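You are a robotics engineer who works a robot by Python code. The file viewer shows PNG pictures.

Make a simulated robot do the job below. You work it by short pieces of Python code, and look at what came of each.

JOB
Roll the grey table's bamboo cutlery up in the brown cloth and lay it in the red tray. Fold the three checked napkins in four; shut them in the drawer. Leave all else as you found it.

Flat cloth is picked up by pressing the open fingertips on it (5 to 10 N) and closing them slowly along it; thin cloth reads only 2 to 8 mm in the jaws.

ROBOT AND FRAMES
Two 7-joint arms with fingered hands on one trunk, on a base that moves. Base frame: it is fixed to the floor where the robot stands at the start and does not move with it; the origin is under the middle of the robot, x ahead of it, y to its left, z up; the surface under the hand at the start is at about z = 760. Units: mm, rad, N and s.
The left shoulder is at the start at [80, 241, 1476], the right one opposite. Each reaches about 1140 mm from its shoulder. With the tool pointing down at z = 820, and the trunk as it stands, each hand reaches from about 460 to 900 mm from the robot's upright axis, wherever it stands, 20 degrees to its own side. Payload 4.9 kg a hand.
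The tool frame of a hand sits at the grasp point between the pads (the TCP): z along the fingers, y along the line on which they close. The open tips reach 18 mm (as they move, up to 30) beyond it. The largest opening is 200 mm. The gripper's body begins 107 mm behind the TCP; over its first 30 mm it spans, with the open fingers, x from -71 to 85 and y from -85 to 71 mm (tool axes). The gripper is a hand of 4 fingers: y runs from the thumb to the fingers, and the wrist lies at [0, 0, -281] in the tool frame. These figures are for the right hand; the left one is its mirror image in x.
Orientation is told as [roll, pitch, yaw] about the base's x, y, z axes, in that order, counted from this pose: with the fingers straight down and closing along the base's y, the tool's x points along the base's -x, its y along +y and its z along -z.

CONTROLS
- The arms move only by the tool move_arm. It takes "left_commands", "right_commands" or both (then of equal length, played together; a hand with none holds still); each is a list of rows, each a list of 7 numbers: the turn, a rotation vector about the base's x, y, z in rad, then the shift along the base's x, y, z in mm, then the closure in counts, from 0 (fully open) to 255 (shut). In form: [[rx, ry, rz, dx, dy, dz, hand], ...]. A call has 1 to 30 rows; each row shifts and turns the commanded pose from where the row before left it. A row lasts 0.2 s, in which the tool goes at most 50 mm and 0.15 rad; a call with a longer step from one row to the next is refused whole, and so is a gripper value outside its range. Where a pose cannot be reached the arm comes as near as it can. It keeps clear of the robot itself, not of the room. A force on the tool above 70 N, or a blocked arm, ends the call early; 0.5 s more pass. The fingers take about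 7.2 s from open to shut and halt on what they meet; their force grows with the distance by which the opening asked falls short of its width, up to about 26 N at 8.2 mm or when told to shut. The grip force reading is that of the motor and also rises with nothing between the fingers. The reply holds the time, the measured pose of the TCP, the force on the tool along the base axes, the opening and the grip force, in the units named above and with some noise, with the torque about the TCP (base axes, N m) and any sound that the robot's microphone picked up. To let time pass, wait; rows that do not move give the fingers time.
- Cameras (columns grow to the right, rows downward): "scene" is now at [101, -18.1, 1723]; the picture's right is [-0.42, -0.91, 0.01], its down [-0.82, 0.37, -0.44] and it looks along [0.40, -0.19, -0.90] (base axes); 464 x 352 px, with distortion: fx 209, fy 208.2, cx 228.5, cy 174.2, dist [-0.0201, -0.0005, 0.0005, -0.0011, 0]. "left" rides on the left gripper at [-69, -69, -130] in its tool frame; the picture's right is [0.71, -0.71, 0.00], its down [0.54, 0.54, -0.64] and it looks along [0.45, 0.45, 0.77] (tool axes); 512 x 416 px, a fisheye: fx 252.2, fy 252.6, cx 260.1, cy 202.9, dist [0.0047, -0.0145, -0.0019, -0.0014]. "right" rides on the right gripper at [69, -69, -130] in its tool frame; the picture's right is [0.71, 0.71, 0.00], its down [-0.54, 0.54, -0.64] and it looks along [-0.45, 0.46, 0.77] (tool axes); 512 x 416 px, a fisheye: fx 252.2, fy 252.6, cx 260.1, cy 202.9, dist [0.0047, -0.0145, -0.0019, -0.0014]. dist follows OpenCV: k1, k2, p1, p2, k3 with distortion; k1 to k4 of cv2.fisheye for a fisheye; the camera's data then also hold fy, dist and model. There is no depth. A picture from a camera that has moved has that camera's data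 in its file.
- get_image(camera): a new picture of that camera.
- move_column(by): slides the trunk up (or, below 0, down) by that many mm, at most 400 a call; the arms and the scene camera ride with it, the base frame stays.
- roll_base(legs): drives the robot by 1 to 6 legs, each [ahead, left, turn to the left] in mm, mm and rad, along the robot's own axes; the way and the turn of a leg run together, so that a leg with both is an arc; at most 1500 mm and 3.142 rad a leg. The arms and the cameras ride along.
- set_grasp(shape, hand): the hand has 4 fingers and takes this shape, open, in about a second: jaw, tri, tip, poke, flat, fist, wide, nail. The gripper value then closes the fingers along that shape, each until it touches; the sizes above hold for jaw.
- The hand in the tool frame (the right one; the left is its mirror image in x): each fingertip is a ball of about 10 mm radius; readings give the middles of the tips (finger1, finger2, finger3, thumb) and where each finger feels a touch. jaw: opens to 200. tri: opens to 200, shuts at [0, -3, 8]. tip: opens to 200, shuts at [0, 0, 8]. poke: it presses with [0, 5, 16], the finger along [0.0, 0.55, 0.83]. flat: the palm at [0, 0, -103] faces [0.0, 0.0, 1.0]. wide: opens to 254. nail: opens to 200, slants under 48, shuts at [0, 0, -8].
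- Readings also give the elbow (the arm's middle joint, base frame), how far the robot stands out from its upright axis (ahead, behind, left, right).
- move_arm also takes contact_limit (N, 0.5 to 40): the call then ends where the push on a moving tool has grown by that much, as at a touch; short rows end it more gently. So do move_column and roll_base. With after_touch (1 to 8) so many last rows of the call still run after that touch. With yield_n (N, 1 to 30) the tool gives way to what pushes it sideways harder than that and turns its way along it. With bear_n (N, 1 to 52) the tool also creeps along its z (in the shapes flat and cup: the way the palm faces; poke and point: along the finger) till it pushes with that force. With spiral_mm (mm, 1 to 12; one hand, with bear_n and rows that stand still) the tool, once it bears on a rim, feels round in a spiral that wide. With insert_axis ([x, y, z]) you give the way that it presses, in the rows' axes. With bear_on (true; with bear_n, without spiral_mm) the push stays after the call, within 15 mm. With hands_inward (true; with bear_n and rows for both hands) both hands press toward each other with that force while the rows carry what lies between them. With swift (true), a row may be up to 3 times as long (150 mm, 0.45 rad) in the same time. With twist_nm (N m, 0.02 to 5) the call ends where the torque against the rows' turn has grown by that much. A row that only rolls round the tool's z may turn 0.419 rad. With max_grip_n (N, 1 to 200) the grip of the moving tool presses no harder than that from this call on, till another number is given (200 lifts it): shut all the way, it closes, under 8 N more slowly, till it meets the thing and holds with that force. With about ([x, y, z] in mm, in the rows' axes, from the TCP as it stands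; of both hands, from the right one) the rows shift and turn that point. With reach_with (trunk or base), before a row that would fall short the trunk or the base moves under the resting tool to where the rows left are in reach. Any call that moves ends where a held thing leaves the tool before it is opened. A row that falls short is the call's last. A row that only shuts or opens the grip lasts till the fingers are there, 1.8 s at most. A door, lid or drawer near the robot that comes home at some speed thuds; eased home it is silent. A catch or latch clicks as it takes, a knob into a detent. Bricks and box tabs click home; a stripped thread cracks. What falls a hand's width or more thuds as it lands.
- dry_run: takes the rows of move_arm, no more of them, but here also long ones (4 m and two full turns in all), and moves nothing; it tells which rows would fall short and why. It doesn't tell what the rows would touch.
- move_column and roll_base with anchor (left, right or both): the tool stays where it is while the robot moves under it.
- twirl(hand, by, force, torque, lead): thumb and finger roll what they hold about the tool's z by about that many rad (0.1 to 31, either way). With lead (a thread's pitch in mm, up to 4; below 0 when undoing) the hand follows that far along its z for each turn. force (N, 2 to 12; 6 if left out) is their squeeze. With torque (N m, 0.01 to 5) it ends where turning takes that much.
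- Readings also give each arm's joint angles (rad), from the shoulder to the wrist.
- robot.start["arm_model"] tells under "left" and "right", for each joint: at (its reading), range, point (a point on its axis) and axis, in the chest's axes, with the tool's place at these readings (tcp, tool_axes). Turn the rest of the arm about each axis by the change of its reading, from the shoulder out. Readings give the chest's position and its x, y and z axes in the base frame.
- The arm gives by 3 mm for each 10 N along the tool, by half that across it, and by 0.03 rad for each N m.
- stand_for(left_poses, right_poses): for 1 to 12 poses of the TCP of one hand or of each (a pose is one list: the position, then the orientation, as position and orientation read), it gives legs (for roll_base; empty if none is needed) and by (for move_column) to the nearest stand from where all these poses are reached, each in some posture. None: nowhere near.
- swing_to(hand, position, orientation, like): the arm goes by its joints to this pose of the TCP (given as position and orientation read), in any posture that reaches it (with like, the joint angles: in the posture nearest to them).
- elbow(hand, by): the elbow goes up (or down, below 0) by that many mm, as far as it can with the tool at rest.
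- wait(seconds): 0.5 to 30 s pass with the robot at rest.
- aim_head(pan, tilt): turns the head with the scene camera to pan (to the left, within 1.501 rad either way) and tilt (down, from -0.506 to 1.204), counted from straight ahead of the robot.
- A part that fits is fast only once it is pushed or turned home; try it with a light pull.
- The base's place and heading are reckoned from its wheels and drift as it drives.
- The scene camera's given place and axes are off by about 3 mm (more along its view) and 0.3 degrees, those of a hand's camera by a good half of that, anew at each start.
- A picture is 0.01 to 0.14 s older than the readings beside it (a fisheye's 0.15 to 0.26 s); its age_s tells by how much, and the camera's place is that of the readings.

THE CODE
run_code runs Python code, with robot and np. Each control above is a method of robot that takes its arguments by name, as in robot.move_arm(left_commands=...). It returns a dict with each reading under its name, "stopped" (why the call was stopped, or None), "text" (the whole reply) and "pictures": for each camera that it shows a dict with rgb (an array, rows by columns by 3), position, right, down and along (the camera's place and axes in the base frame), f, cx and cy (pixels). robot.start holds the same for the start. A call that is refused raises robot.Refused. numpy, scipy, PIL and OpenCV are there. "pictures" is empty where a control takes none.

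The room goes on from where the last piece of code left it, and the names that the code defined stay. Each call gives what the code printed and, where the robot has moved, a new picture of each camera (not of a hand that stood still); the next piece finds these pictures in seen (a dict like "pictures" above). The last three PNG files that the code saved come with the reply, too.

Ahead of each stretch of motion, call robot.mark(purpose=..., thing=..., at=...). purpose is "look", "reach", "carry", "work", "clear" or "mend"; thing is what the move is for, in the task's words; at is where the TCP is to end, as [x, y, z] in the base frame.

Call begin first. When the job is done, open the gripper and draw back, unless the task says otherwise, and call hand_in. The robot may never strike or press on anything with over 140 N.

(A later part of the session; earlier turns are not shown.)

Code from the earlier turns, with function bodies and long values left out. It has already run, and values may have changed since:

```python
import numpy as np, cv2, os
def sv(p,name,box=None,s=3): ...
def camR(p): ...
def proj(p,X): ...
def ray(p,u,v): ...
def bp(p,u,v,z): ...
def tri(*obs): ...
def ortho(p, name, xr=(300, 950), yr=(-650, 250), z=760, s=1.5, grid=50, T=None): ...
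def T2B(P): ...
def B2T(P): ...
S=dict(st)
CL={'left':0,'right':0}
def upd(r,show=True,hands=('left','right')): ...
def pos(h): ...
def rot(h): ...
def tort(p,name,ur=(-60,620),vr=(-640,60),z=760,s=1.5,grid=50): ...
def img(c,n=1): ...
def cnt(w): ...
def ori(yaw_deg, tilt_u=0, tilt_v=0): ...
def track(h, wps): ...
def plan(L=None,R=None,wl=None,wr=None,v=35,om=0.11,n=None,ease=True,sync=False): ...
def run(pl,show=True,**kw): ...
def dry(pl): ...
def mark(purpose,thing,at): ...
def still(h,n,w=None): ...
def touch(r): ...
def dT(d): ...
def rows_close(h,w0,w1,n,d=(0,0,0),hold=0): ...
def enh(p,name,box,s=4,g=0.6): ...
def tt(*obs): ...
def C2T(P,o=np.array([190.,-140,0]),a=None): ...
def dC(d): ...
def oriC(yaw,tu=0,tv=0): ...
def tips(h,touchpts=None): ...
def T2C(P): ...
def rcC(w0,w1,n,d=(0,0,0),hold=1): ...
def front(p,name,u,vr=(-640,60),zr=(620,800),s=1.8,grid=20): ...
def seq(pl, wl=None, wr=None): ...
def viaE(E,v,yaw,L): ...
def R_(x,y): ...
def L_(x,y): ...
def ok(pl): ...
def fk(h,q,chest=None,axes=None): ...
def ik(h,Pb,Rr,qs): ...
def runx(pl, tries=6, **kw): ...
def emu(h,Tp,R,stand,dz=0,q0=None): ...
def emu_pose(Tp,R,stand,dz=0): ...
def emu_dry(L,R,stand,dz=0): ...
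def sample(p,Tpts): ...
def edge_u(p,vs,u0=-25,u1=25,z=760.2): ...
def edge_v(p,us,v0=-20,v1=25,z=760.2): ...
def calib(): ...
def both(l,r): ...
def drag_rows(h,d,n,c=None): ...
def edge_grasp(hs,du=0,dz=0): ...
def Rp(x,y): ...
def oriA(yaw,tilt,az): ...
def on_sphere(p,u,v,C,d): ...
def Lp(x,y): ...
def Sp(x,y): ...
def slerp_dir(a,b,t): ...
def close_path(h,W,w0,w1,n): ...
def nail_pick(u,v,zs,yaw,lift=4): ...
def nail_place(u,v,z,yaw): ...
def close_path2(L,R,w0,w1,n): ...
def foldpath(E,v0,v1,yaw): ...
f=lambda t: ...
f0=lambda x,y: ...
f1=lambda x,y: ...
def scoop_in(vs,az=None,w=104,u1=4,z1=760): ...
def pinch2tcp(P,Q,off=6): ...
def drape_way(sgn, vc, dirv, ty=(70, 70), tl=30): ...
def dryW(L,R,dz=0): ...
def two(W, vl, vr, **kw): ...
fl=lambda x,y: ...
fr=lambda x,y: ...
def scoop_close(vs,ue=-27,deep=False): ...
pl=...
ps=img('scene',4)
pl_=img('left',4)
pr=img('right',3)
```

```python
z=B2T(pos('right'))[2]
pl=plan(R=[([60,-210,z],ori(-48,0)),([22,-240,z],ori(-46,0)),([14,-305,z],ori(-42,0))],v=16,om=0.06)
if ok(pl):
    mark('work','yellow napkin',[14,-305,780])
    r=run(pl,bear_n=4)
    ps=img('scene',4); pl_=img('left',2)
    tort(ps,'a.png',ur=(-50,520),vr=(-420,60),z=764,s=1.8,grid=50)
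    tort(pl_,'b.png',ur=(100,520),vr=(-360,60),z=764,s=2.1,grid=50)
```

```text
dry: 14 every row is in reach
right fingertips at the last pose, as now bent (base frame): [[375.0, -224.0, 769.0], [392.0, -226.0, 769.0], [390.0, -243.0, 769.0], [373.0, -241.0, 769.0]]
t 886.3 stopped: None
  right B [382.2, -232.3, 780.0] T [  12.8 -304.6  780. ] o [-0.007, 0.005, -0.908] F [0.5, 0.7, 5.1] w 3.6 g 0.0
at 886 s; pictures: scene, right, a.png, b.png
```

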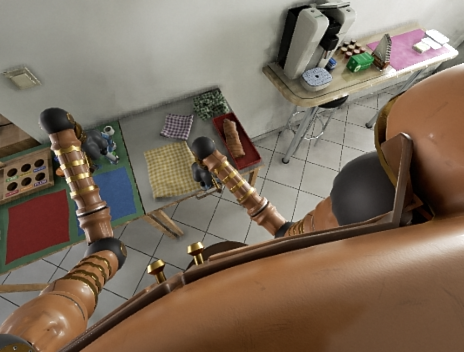

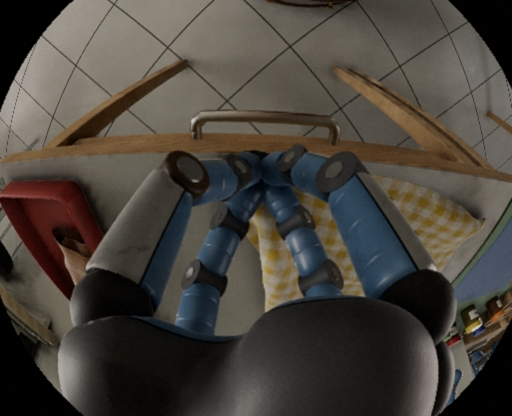

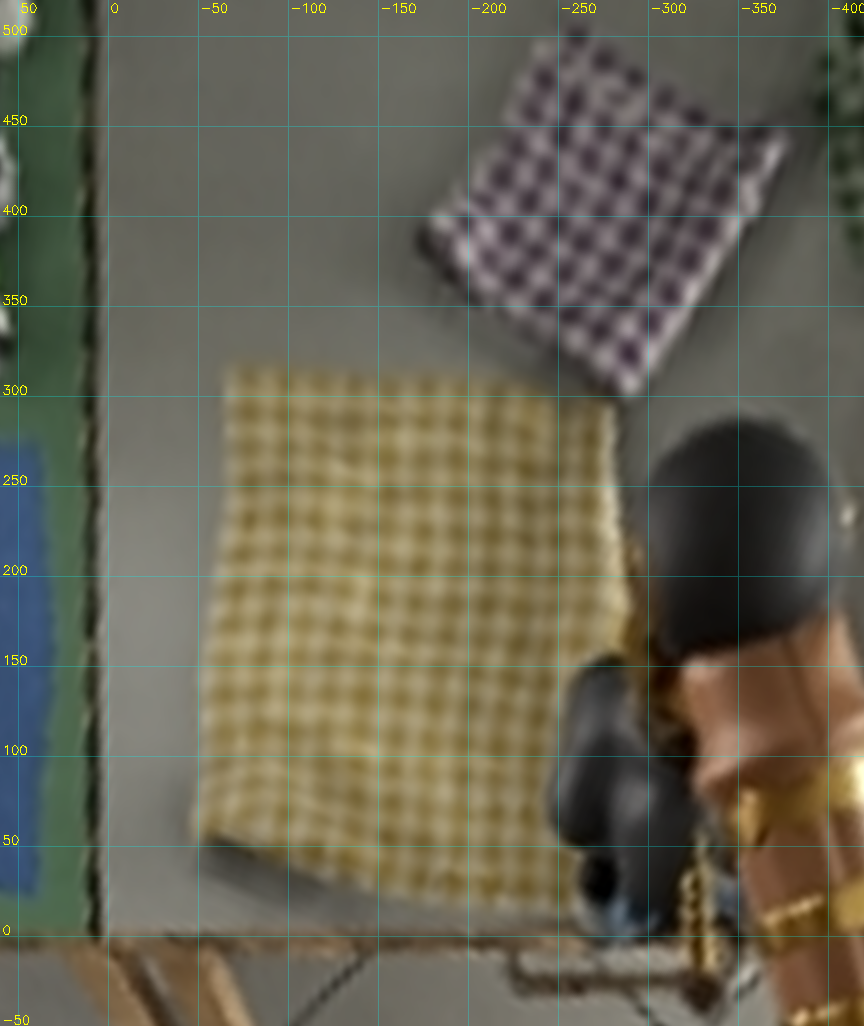

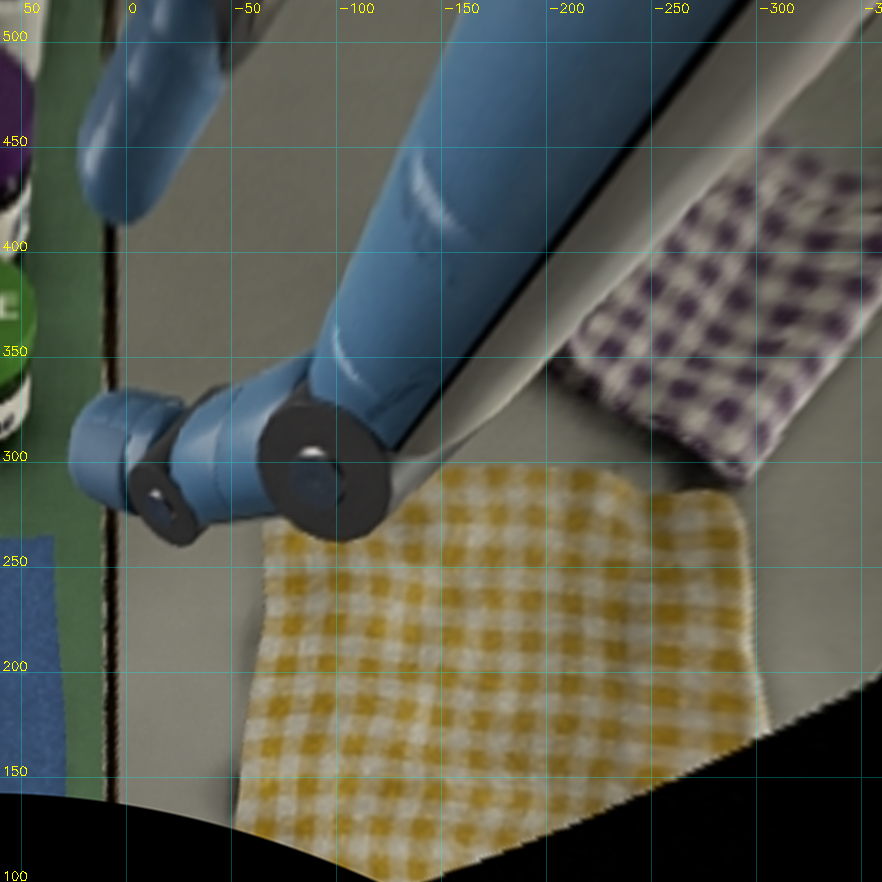

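```python
pl=plan(L=[([170,-10,865],ori(-135,5)),([108,-80,815],ori(-135,1)),([101,-88,785],ori(-135,0))],
        R=[([15,-304,796],ori(-43,0)),([47,-287,800],ori(-45,0)),([52,-284,784],ori(-45,0))],wl=4,wr=4,v=25,om=0.08,sync=True)
print(len(pl['left_commands']))
if ok(pl):
    mark('reach','yellow napkin',[101,-88,781])
    r=run(pl)
    ps=img('scene',4); pl_=img('left',2); pr=img('right',2)
    tort(pl_,'a.png',ur=(-40,200),vr=(-220,20),z=768,s=3.5,grid=50)
    tort(pr,'b.png',ur=(-40,200),vr=(-400,-160),z=764,s=3.5,grid=50)
```

```text
13
dry: 13 every row is in reach
left fingertips at the last pose, as now bent (base frame): [[474.0, -57.0, 777.0], [530.0, -67.0, 777.0], [539.0, -11.0, 777.0], [484.0, -1.0, 777.0]]
right fingertips at the last pose, as now bent (base frame): [[417.0, -210.0, 773.0], [434.0, -213.0, 773.0], [431.0, -229.0, 773.0], [414.0, -227.0, 772.0]]
t 889.4 stopped: None
  left B [506.4, -34.7, 785.7] T [101.2 -88.6 785.7] o [0.0, 0.002, -2.525] F [2.5, -0.6, -2.8] w 4.0 g 0.0
  right B [424.3, -220.5, 781.8] T [  52.3 -285.8  781.8] o [0.002, -0.004, -0.958] F [0.8, -1.2, -0.3] w 3.3 g 0.1
at 889 s; pictures: scene, right, left, a.png, b.png
```

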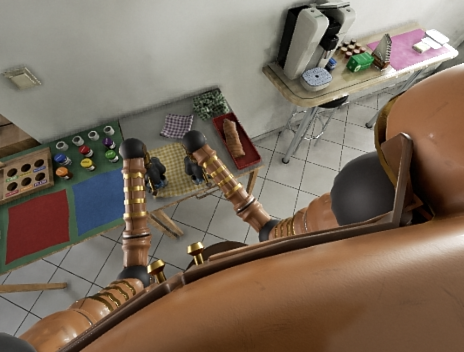

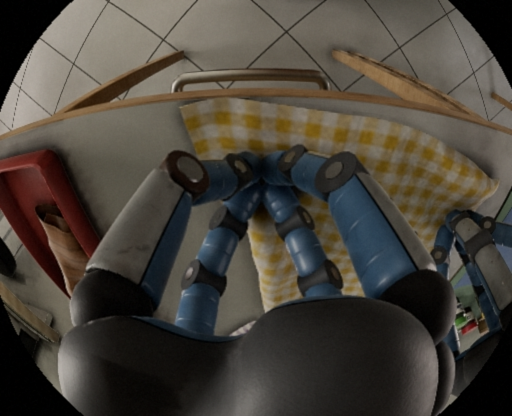

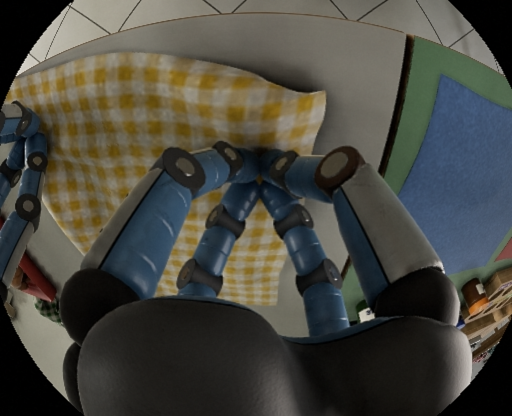

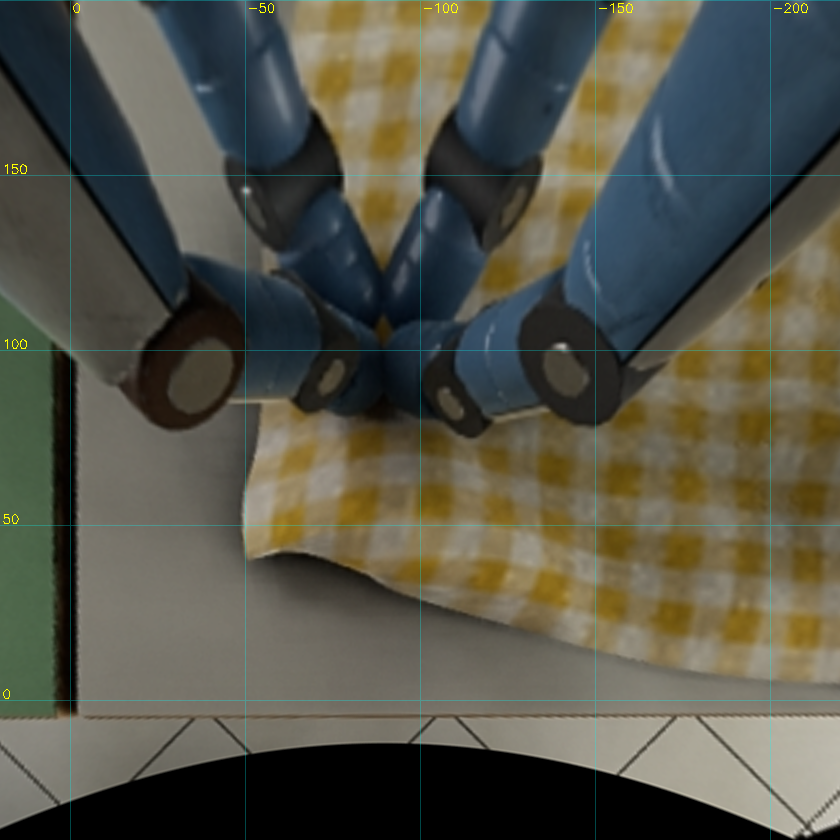

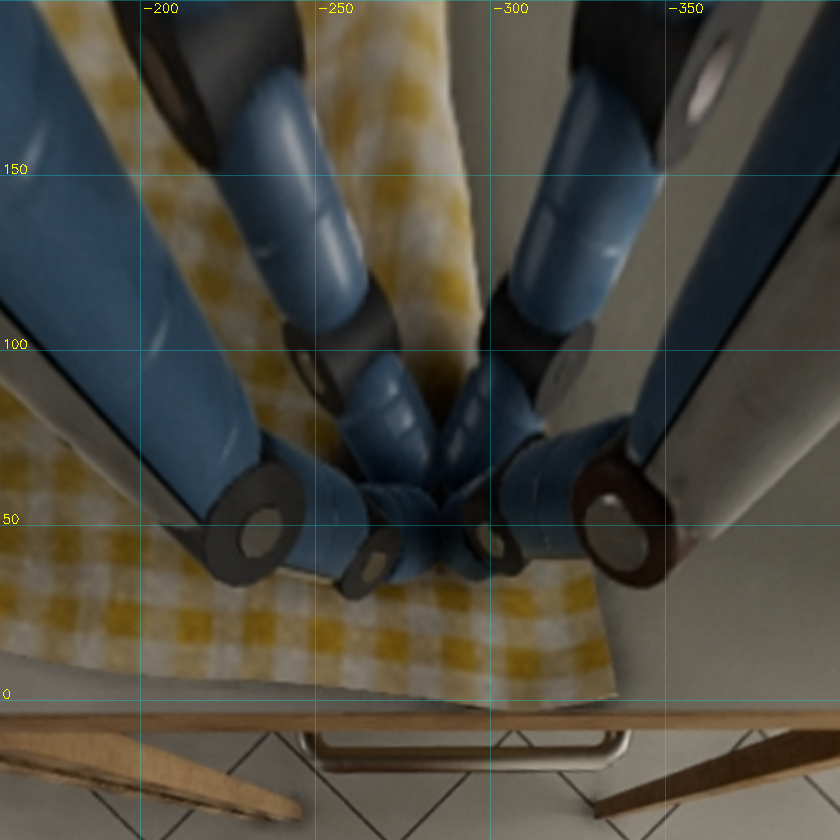

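```python
mark('work','yellow napkin',[38,-86,780])
l=still('left',4)['left_commands']+drag_rows('left',(-63,4,0),7)
rr=still('right',4)['right_commands']+drag_rows('right',(-38,0,0),7)
r=run(both(l,rr),bear_n=4)
ps=img('scene',4); pl_=img('left',2); pr=img('right',2)
tort(pl_,'a.png',ur=(-80,160),vr=(-220,20),z=764,s=3.5,grid=50)
tort(pr,'b.png',ur=(-80,160),vr=(-400,-160),z=764,s=3.5,grid=50)
tort(ps,'c.png',ur=(-80,420),vr=(-420,60),z=764,s=1.8,grid=50)
```

```text
t 892.1 stopped: None
  left B [445.3, -20.5, 780.1] T [ 38.5 -85.1 780.1] o [0.003, 0.002, -2.527] F [1.9, -1.4, 5.7] w 3.6 g 0.0
  right B [388.0, -213.2, 780.0] T [  15.3 -284.8  780. ] o [0.005, -0.007, -0.958] F [1.1, -2.2, 4.6] w 4.6 g 0.1
at 893 s; pictures: scene, right, left, a.png, b.png, c.png
```

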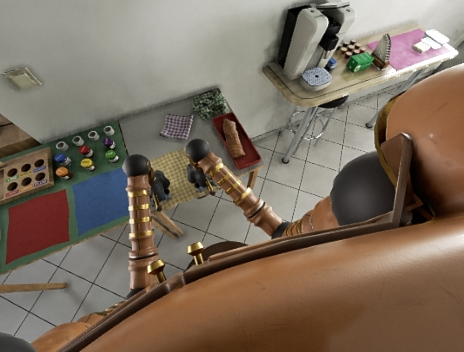

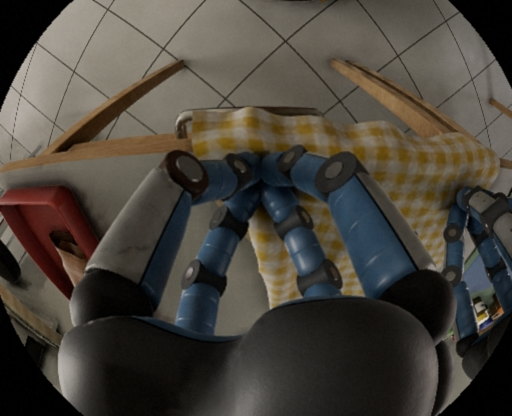

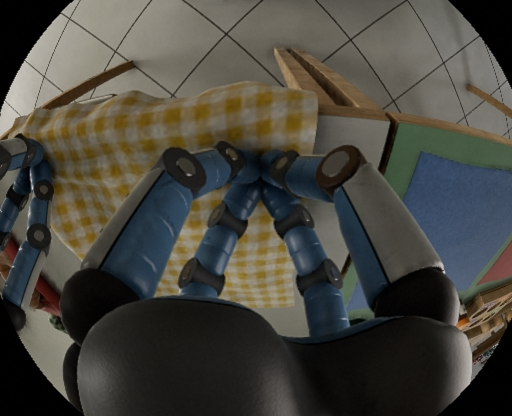

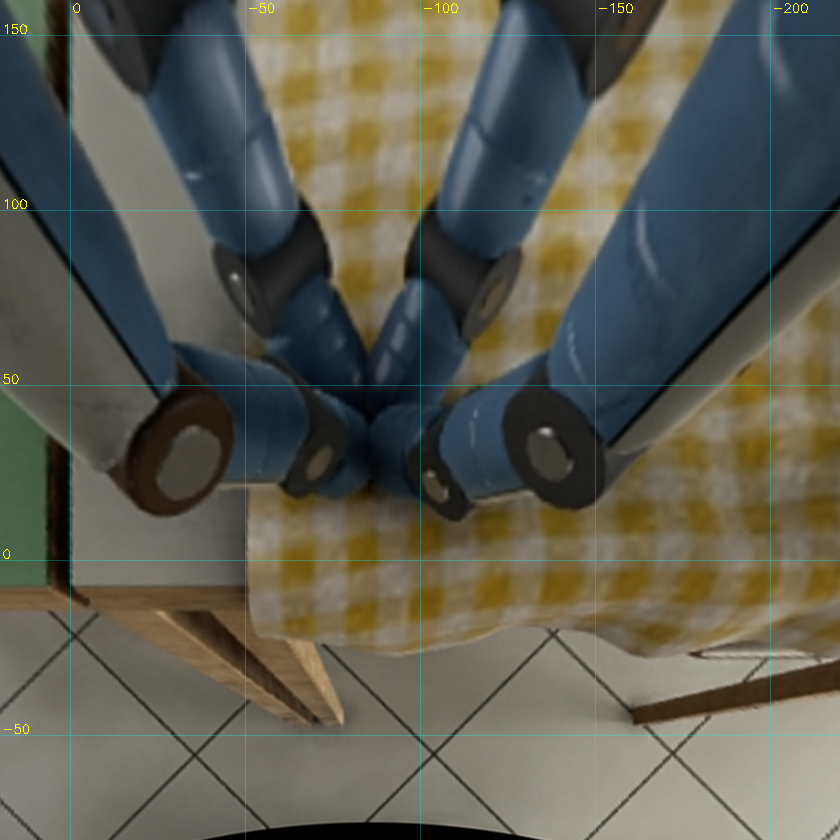

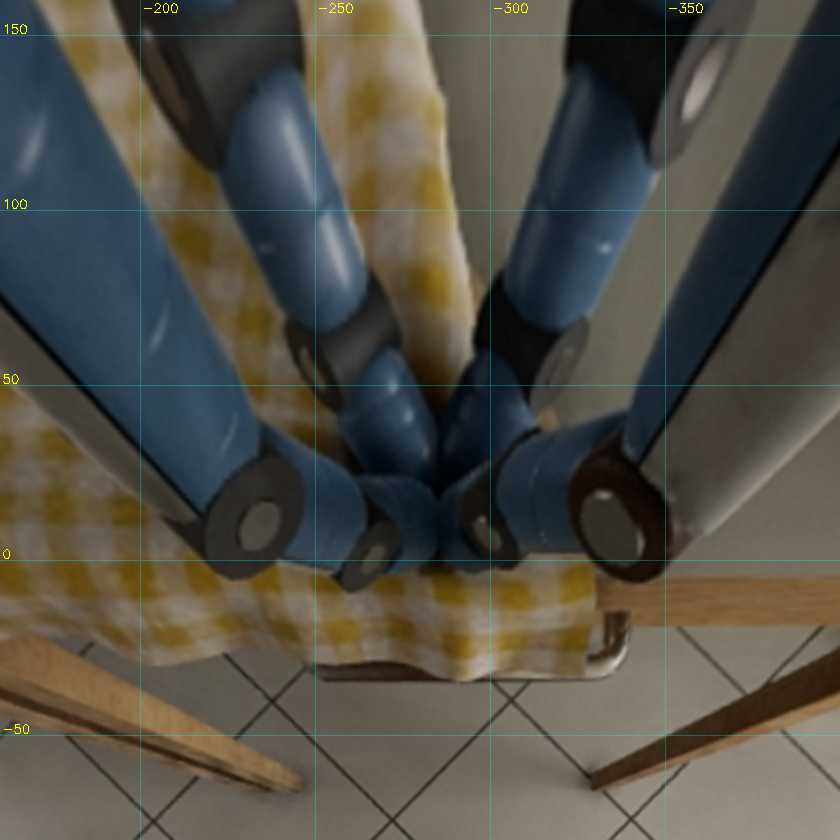

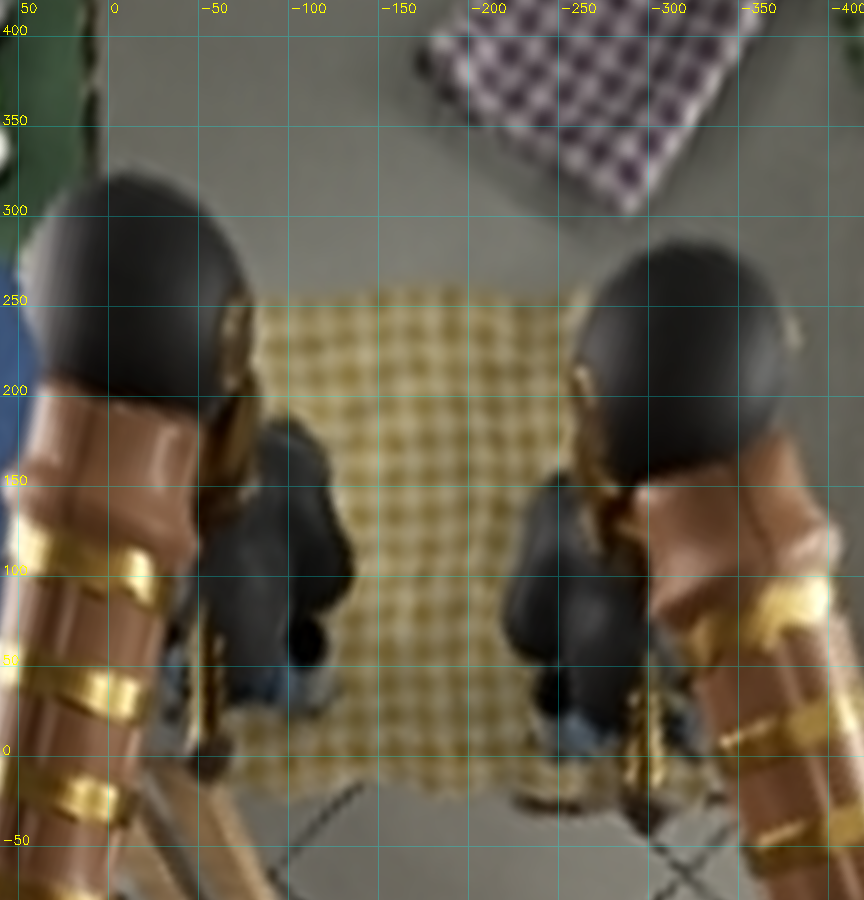

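```python
pl=plan(L=[([36,-84,800],ori(-135,3)),([8,-78,826],ori(-135,18)),([-22,-74,828],ori(-135,30))],
        R=[([14,-286,800],ori(-45,3)),([-3,-298,826],ori(-45,18)),([-22,-306,828],ori(-45,30))],wl=104,wr=104,v=15,om=0.06,sync=True)
# keep the tips shut for the first rows so they don't sweep the cloth
for h in ('left','right'):
    for i in range(2): pl[h+'_commands'][i][6]=CL[h]
print(len(pl['left_commands']))
if ok(pl):
    mark('reach','yellow napkin',[-22,-74,828])
    r=run(pl)
    pl_=img('left',2); pr=img('right',2)
    enh(pl_,'a.png',(130,60,400,270),s=4,g=0.8)
    enh(pr,'b.png',(130,60,400,270),s=4,g=0.8)
    ps=img('scene',4); tort(ps,'c.png',ur=(-80,420),vr=(-420,60),z=764,s=1.8,grid=50)
```

```text
12
dry: 12 every row is in reach
left fingertips at the last pose, as now bent (base frame): [[382.0, -6.0, 814.0], [397.0, -8.0, 823.0], [400.0, 8.0, 823.0], [385.0, 11.0, 814.0]]
right fingertips at the last pose, as now bent (base frame): [[345.0, -220.0, 813.0], [359.0, -222.0, 822.0], [356.0, -239.0, 822.0], [342.0, -237.0, 812.0]]
t 896.8 stopped: None
  left B [387.0, 2.1, 825.9] T [-22.8 -72.9 825.9] o [0.381, 0.361, -2.463] F [0.8, -1.2, -3.6] w 103.0 g 0.1
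  right B [346.7, -229.0, 824.9] T [ -22.7 -307.5  824.9] o [0.384, -0.356, -1.026] F [2.7, 0.7, -1.8] w 104.9 g 0.1
at 897 s; pictures: scene, right, left, a.png, b.png, c.png
```

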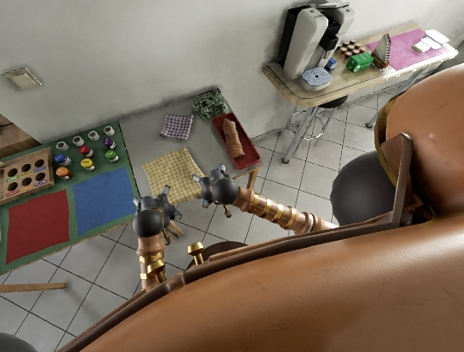

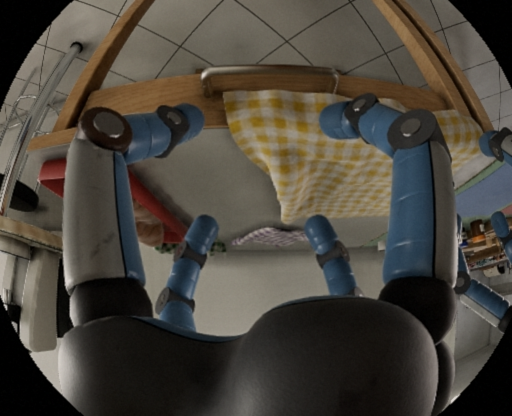

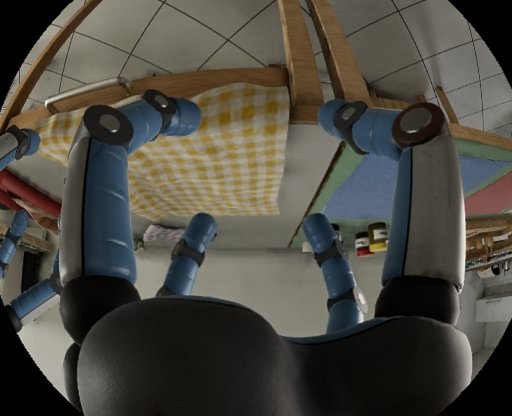

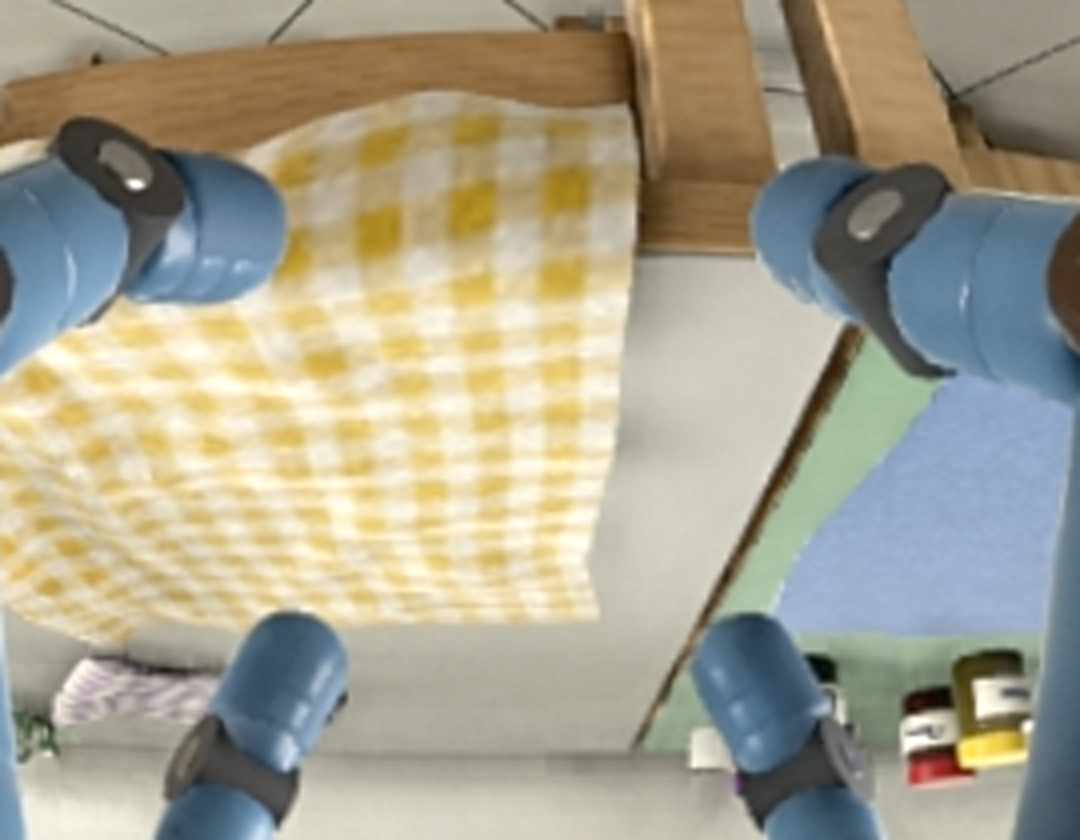

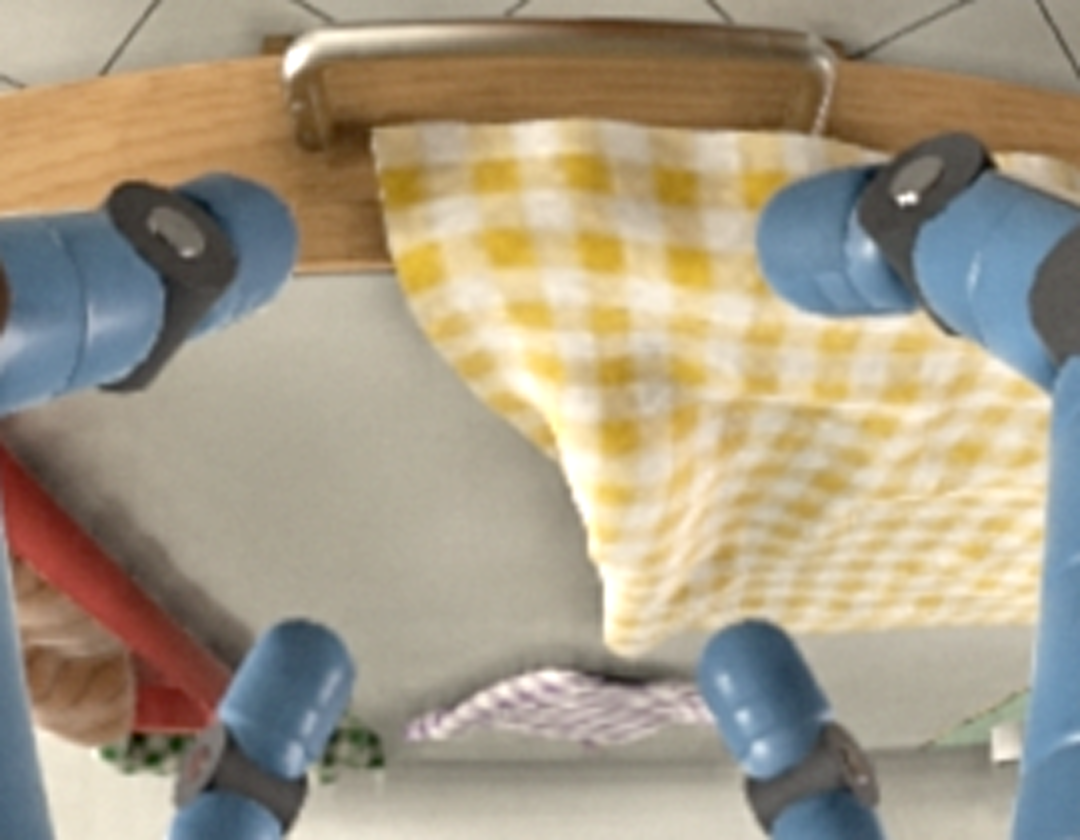

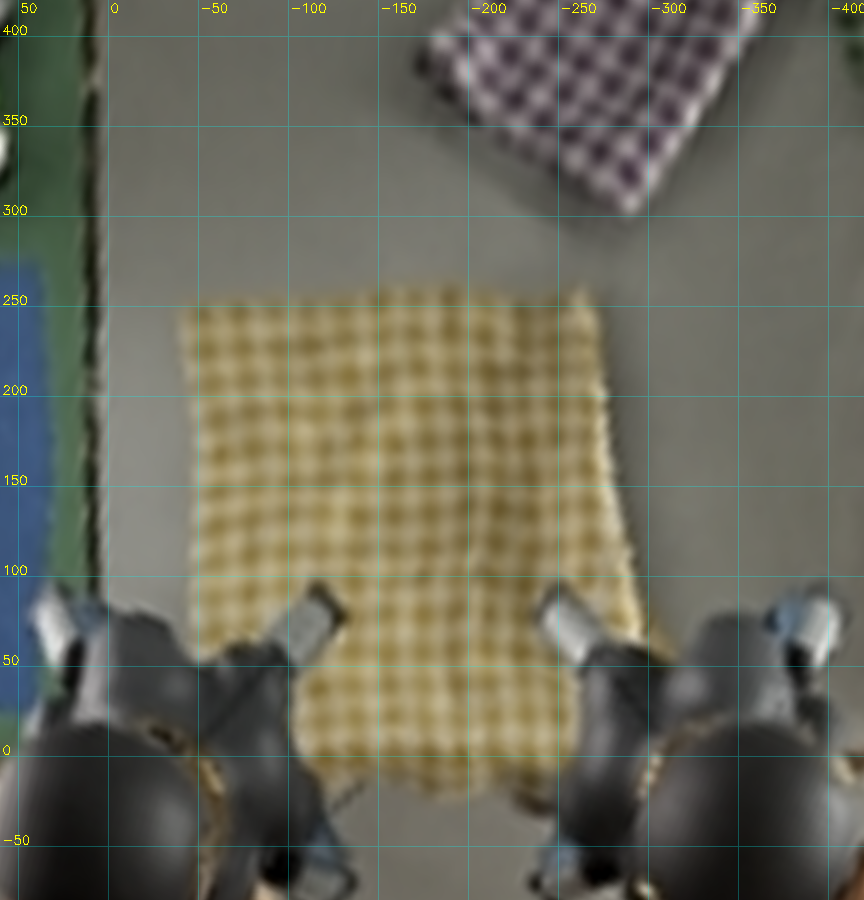

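```python
def rayT(p,x,y):
    o=B2T(p['position']); d=B2T(p['position']+100*ray(p,x,y))-o
    return o,d/np.linalg.norm(d)
def atu(p,x,y,u):
    o,d=rayT(p,x,y); return (o+d*(u-o[0])/d[0]).round(1)
for nm,p,pts in [('L',pl_,[(628,103),(440,90),(250,150),(638,253)]),('R',pr,[(372,128),(560,120),(820,138),(395,272)])]:
    for x,y in pts:
        print(nm,(x,y),[atu(p,130+x/4,60+y/4,u).tolist() for u in (-5.5,-15,-25)])
```

```text
L (628, 103) [[-5.5, -47.8, 712.8], [-15.0, -49.2, 722.9], [-25.0, -50.7, 733.6]]
L (440, 90) [[-5.5, -91.7, 708.0], [-15.0, -90.6, 718.4], [-25.0, -89.5, 729.4]]
L (250, 150) [[-5.5, -135.1, 725.1], [-15.0, -131.5, 734.6], [-25.0, -127.8, 744.5]]
L (638, 253) [[-5.5, -48.7, 758.6], [-15.0, -50.0, 766.1], [-25.0, -51.5, 774.0]]
R (372, 128) [[-5.5, -341.5, 719.3], [-15.0, -339.6, 729.0], [-25.0, -337.7, 739.2]]
R (560, 120) [[-5.5, -298.5, 717.6], [-15.0, -299.0, 727.4], [-25.0, -299.7, 737.7]]
R (820, 138) [[-5.5, -237.3, 719.4], [-15.0, -241.3, 729.1], [-25.0, -245.6, 739.3]]
R (395, 272) [[-5.5, -333.4, 762.1], [-15.0, -331.9, 769.4], [-25.0, -330.4, 777.0]]
at 897 s; pictures: none, as the robot has not moved
```

```python
def scoop_in2(P):
    # P: hand -> (v,w,u1,z1)
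    kw={}
    for h,(v,w,u1,z1) in P.items():
        y=-135 if h=='left' else -45; Q=ori(y,50)
        kw['L' if h=='left' else 'R']=[([-50,v,803],ori(y,45)),([-48,v,z1+2],Q),([-24,v,z1],Q),([u1,v,z1],Q)]
        kw['wl' if h=='left' else 'wr']=w
    return plan(v=15,om=0.08,sync=len(P)==2,**kw)
pl=scoop_in2({'left':(-73,120,20,748),'right':(-312,104,4,756)})
print(len(pl['left_commands']))
if ok(pl):
    mark('reach','yellow napkin',[20,-73,748])
    r=run(pl)
    pl_=img('left',2); pr=img('right',2)
    enh(pl_,'a.png',(100,40,420,300),s=3,g=0.8)
    enh(pr,'b.png',(100,40,420,300),s=3,g=0.8)
```

```text
14
dry: 14 every row is in reach
left fingertips at the last pose, as now bent (base frame): [[401.0, -45.0, 708.0], [456.0, -54.0, 776.0], [471.0, 32.0, 776.0], [415.0, 42.0, 709.0]]
right fingertips at the last pose, as now bent (base frame): [[358.0, -191.0, 717.0], [414.0, -200.0, 784.0], [399.0, -287.0, 784.0], [343.0, -277.0, 717.0]]
t 900.3 stopped: None
  left B [429.1, -5.8, 747.9] T [ 20.  -73.4 747.9] o [0.7, 0.565, -2.313] F [1.9, -1.2, -2.3] w 119.8 g 0.1
  right B [371.8, -237.8, 755.5] T [   3.5 -311.8  755.5] o [0.698, -0.572, -1.169] F [-1.2, 0.1, -2.4] w 104.9 g 0.1
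at 900 s; pictures: scene, right, left, a.png, b.png
```

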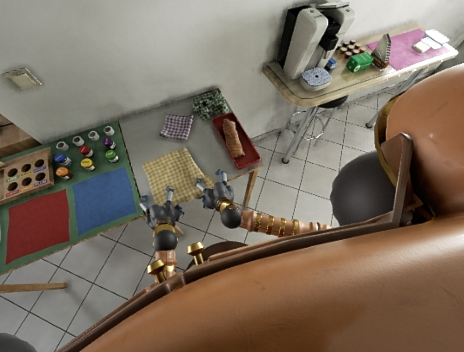

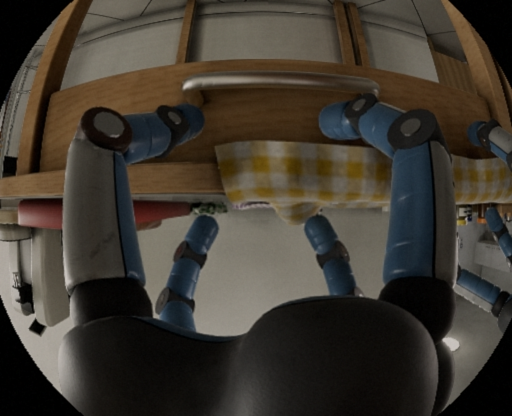

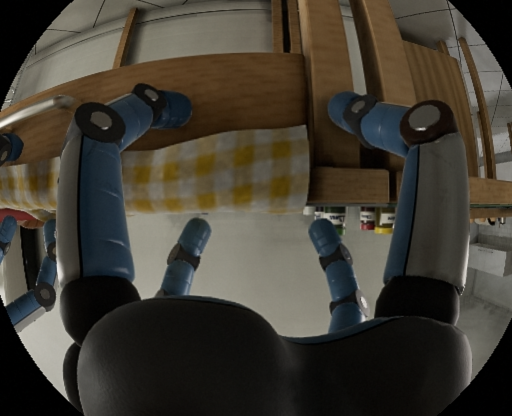

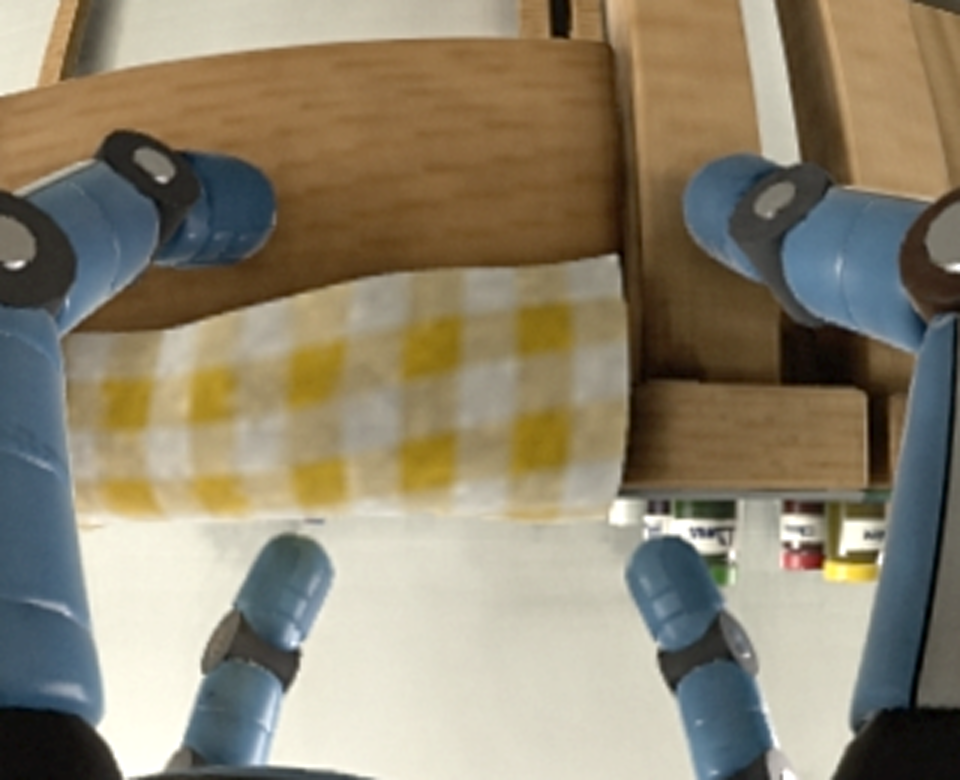

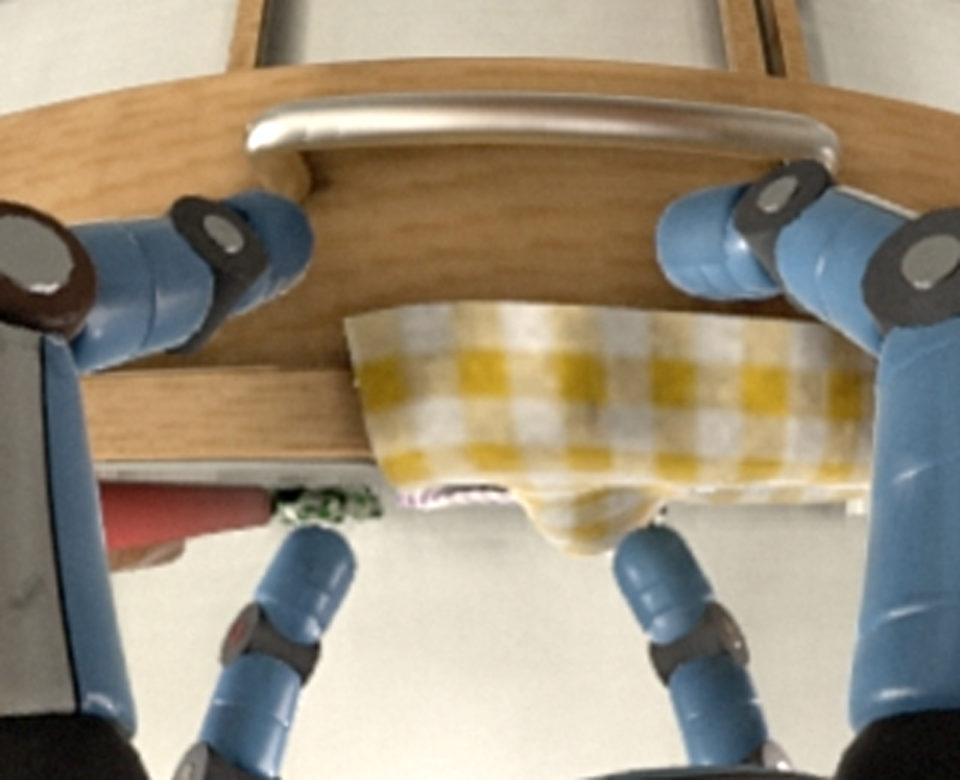

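```python
def scoop_close2(P,n=22):
    # P: hand -> (v,ue,deep); starts from the present opening
    out={}
    wmax=max(S[h+'_width'] for h in P)
    ws=np.linspace(wmax,0,n+1)[1:]
    for h,(v,e,deep) in P.items():
        f=(e+19)/(-8.0); p=B2T(pos(h)); w0=S[h+'_width']
        K=[(w0+0.01,p[0],p[2])]+([(min(104,w0-0.5),20,755),(93,15.6,762),(82,3,764.5)] if deep else [])+[(70,-4-f,771.5),(40,-10.5-4*f,778),(20,-15-6*f,780),(0,e,779)]
        Kw=np.array([k[0] for k in K])[::-1]; Ku=np.array([k[1] for k in K])[::-1]; Kz=np.array([k[2] for k in K])[::-1]
        rows=[]
        for w in ws:
            w=min(w,w0)
            q=np.array([np.interp(w,Kw,Ku),v,np.interp(w,Kw,Kz)])
            rows.append([0,0,0]+dT(q-p)+[cnt(w) if w>0.5 else 255]); p=q
        rows.append([0,0,0,0,0,0,255])
        out[h+'_commands']=rows
    return out
pl=scoop_close2({'left':(-73,-31,True),'right':(-312,-27,False)})
if ok(pl):
    mark('reach','yellow napkin',[-31,-73,779])
    r=runx(pl,max_grip_n=12)
    pl_=img('left',2); pr=img('right',2)
    enh(pl_,'a.png',(130,60,400,270),s=4,g=0.8)
    enh(pr,'b.png',(130,60,400,270),s=4,g=0.8)
```

```text
dry: 23 every row is in reach
left fingertips at the last pose, as now bent (base frame): [[347.0, -40.0, 736.0], [408.0, -51.0, 811.0], [425.0, 46.0, 811.0], [362.0, 57.0, 735.0]]
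right fingertips at the last pose, as now bent (base frame): [[328.0, -186.0, 740.0], [384.0, -195.0, 808.0], [369.0, -282.0, 808.0], [313.0, -272.0, 740.0]]
t 905.4 stopped: None
  left B [379.2, 3.6, 779.0] T [-30.7 -72.8 779. ] o [0.7, 0.567, -2.313] F [0.6, -1.1, -1.8] w 15.5 g 12.2
  right B [342.3, -233.2, 779.3] T [ -26.3 -312.4  779.3] o [0.698, -0.572, -1.169] F [-0.2, -0.4, -0.9] w 0.0 g 2.9
at 905 s; pictures: scene, right, left, a.png, b.png
```

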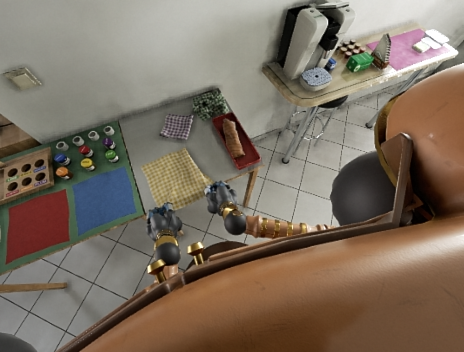

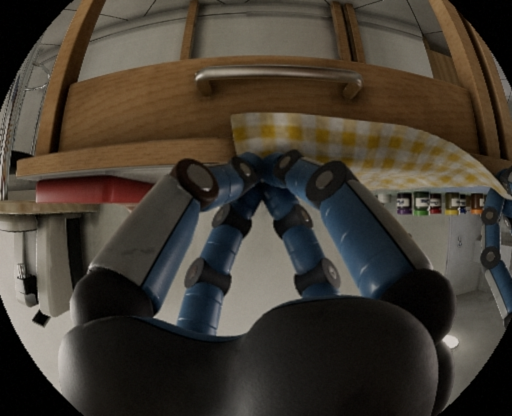

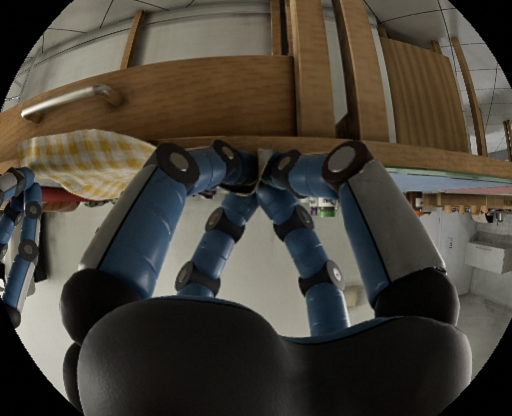

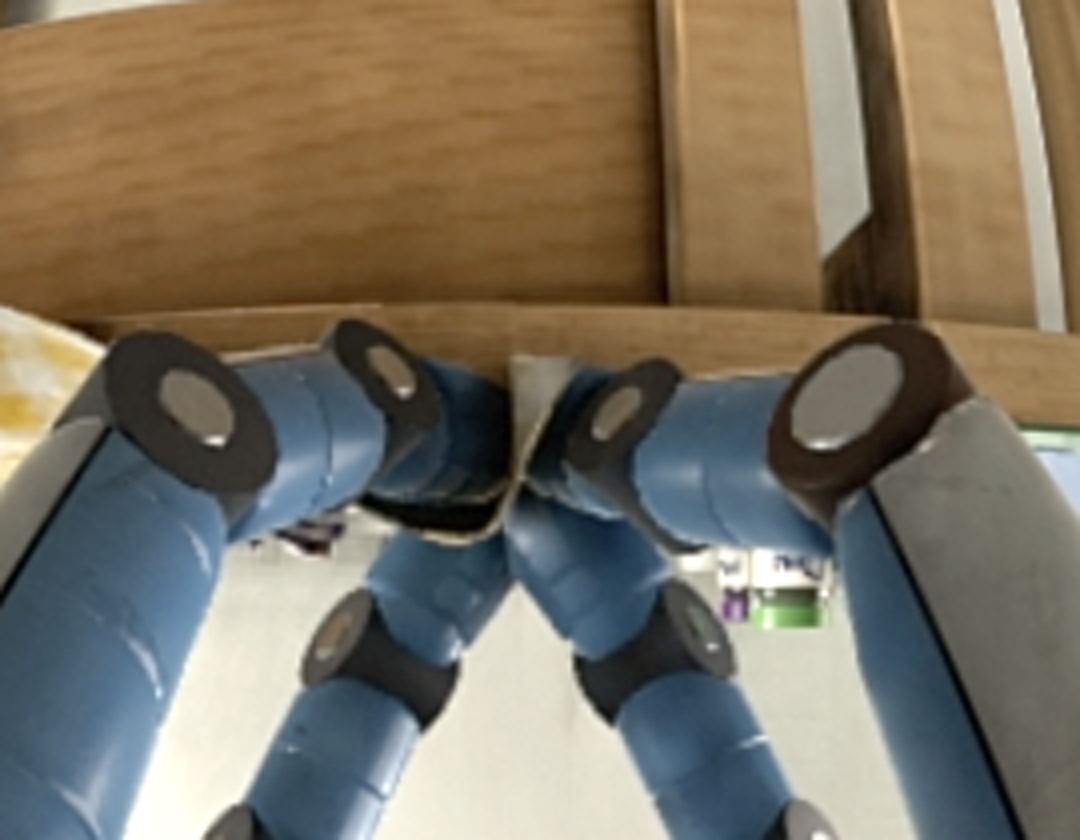

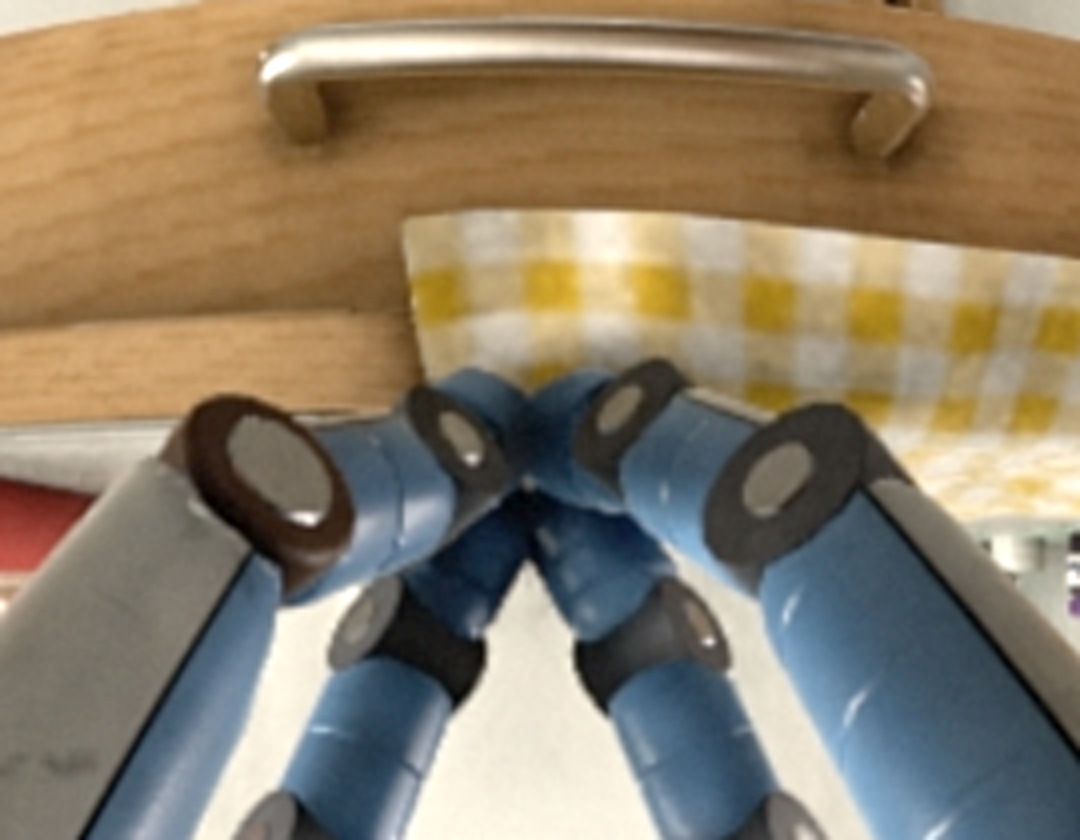

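```python
print([atu(pr,130+405/4,60+222/4,u).tolist() for u in (-5.5,-15,-25)])
Q=ori(-45,50)
pl=plan(R=[([-42,-312,778],Q),([-46,-312,765],Q),([-42,-312,754],Q)],wr=108,n=17,ease=False)
pl['right_commands']+= [[0,0,0]+dT(np.array([62,0,-1])*f)+[cnt(108)] for f in (0.12,0.2,0.24,0.22,0.14,0.08)]
if ok(pl):
    mark('mend','yellow napkin',[20,-312,753])
    r=run(pl)
    pr=img('right',2)
    enh(pr,'b.png',(100,40,420,300),s=3,g=0.8)
```

```text
[[-5.5, -334.9, 721.5], [-15.0, -333.8, 725.0], [-25.0, -332.6, 728.6]]
dry: 23 every row is in reach
right fingertips at the last pose, as now bent (base frame): [[393.0, -233.0, 742.0], [403.0, -234.0, 753.0], [400.0, -249.0, 753.0], [390.0, -248.0, 741.0]]
t 910.5 stopped: None
  right B [388.0, -240.7, 752.2] T [  20.  -311.9  752.2] o [0.698, -0.572, -1.169] F [1.9, -0.4, 0.6] w 107.9 g 0.1
at 911 s; pictures: scene, right, b.png
```

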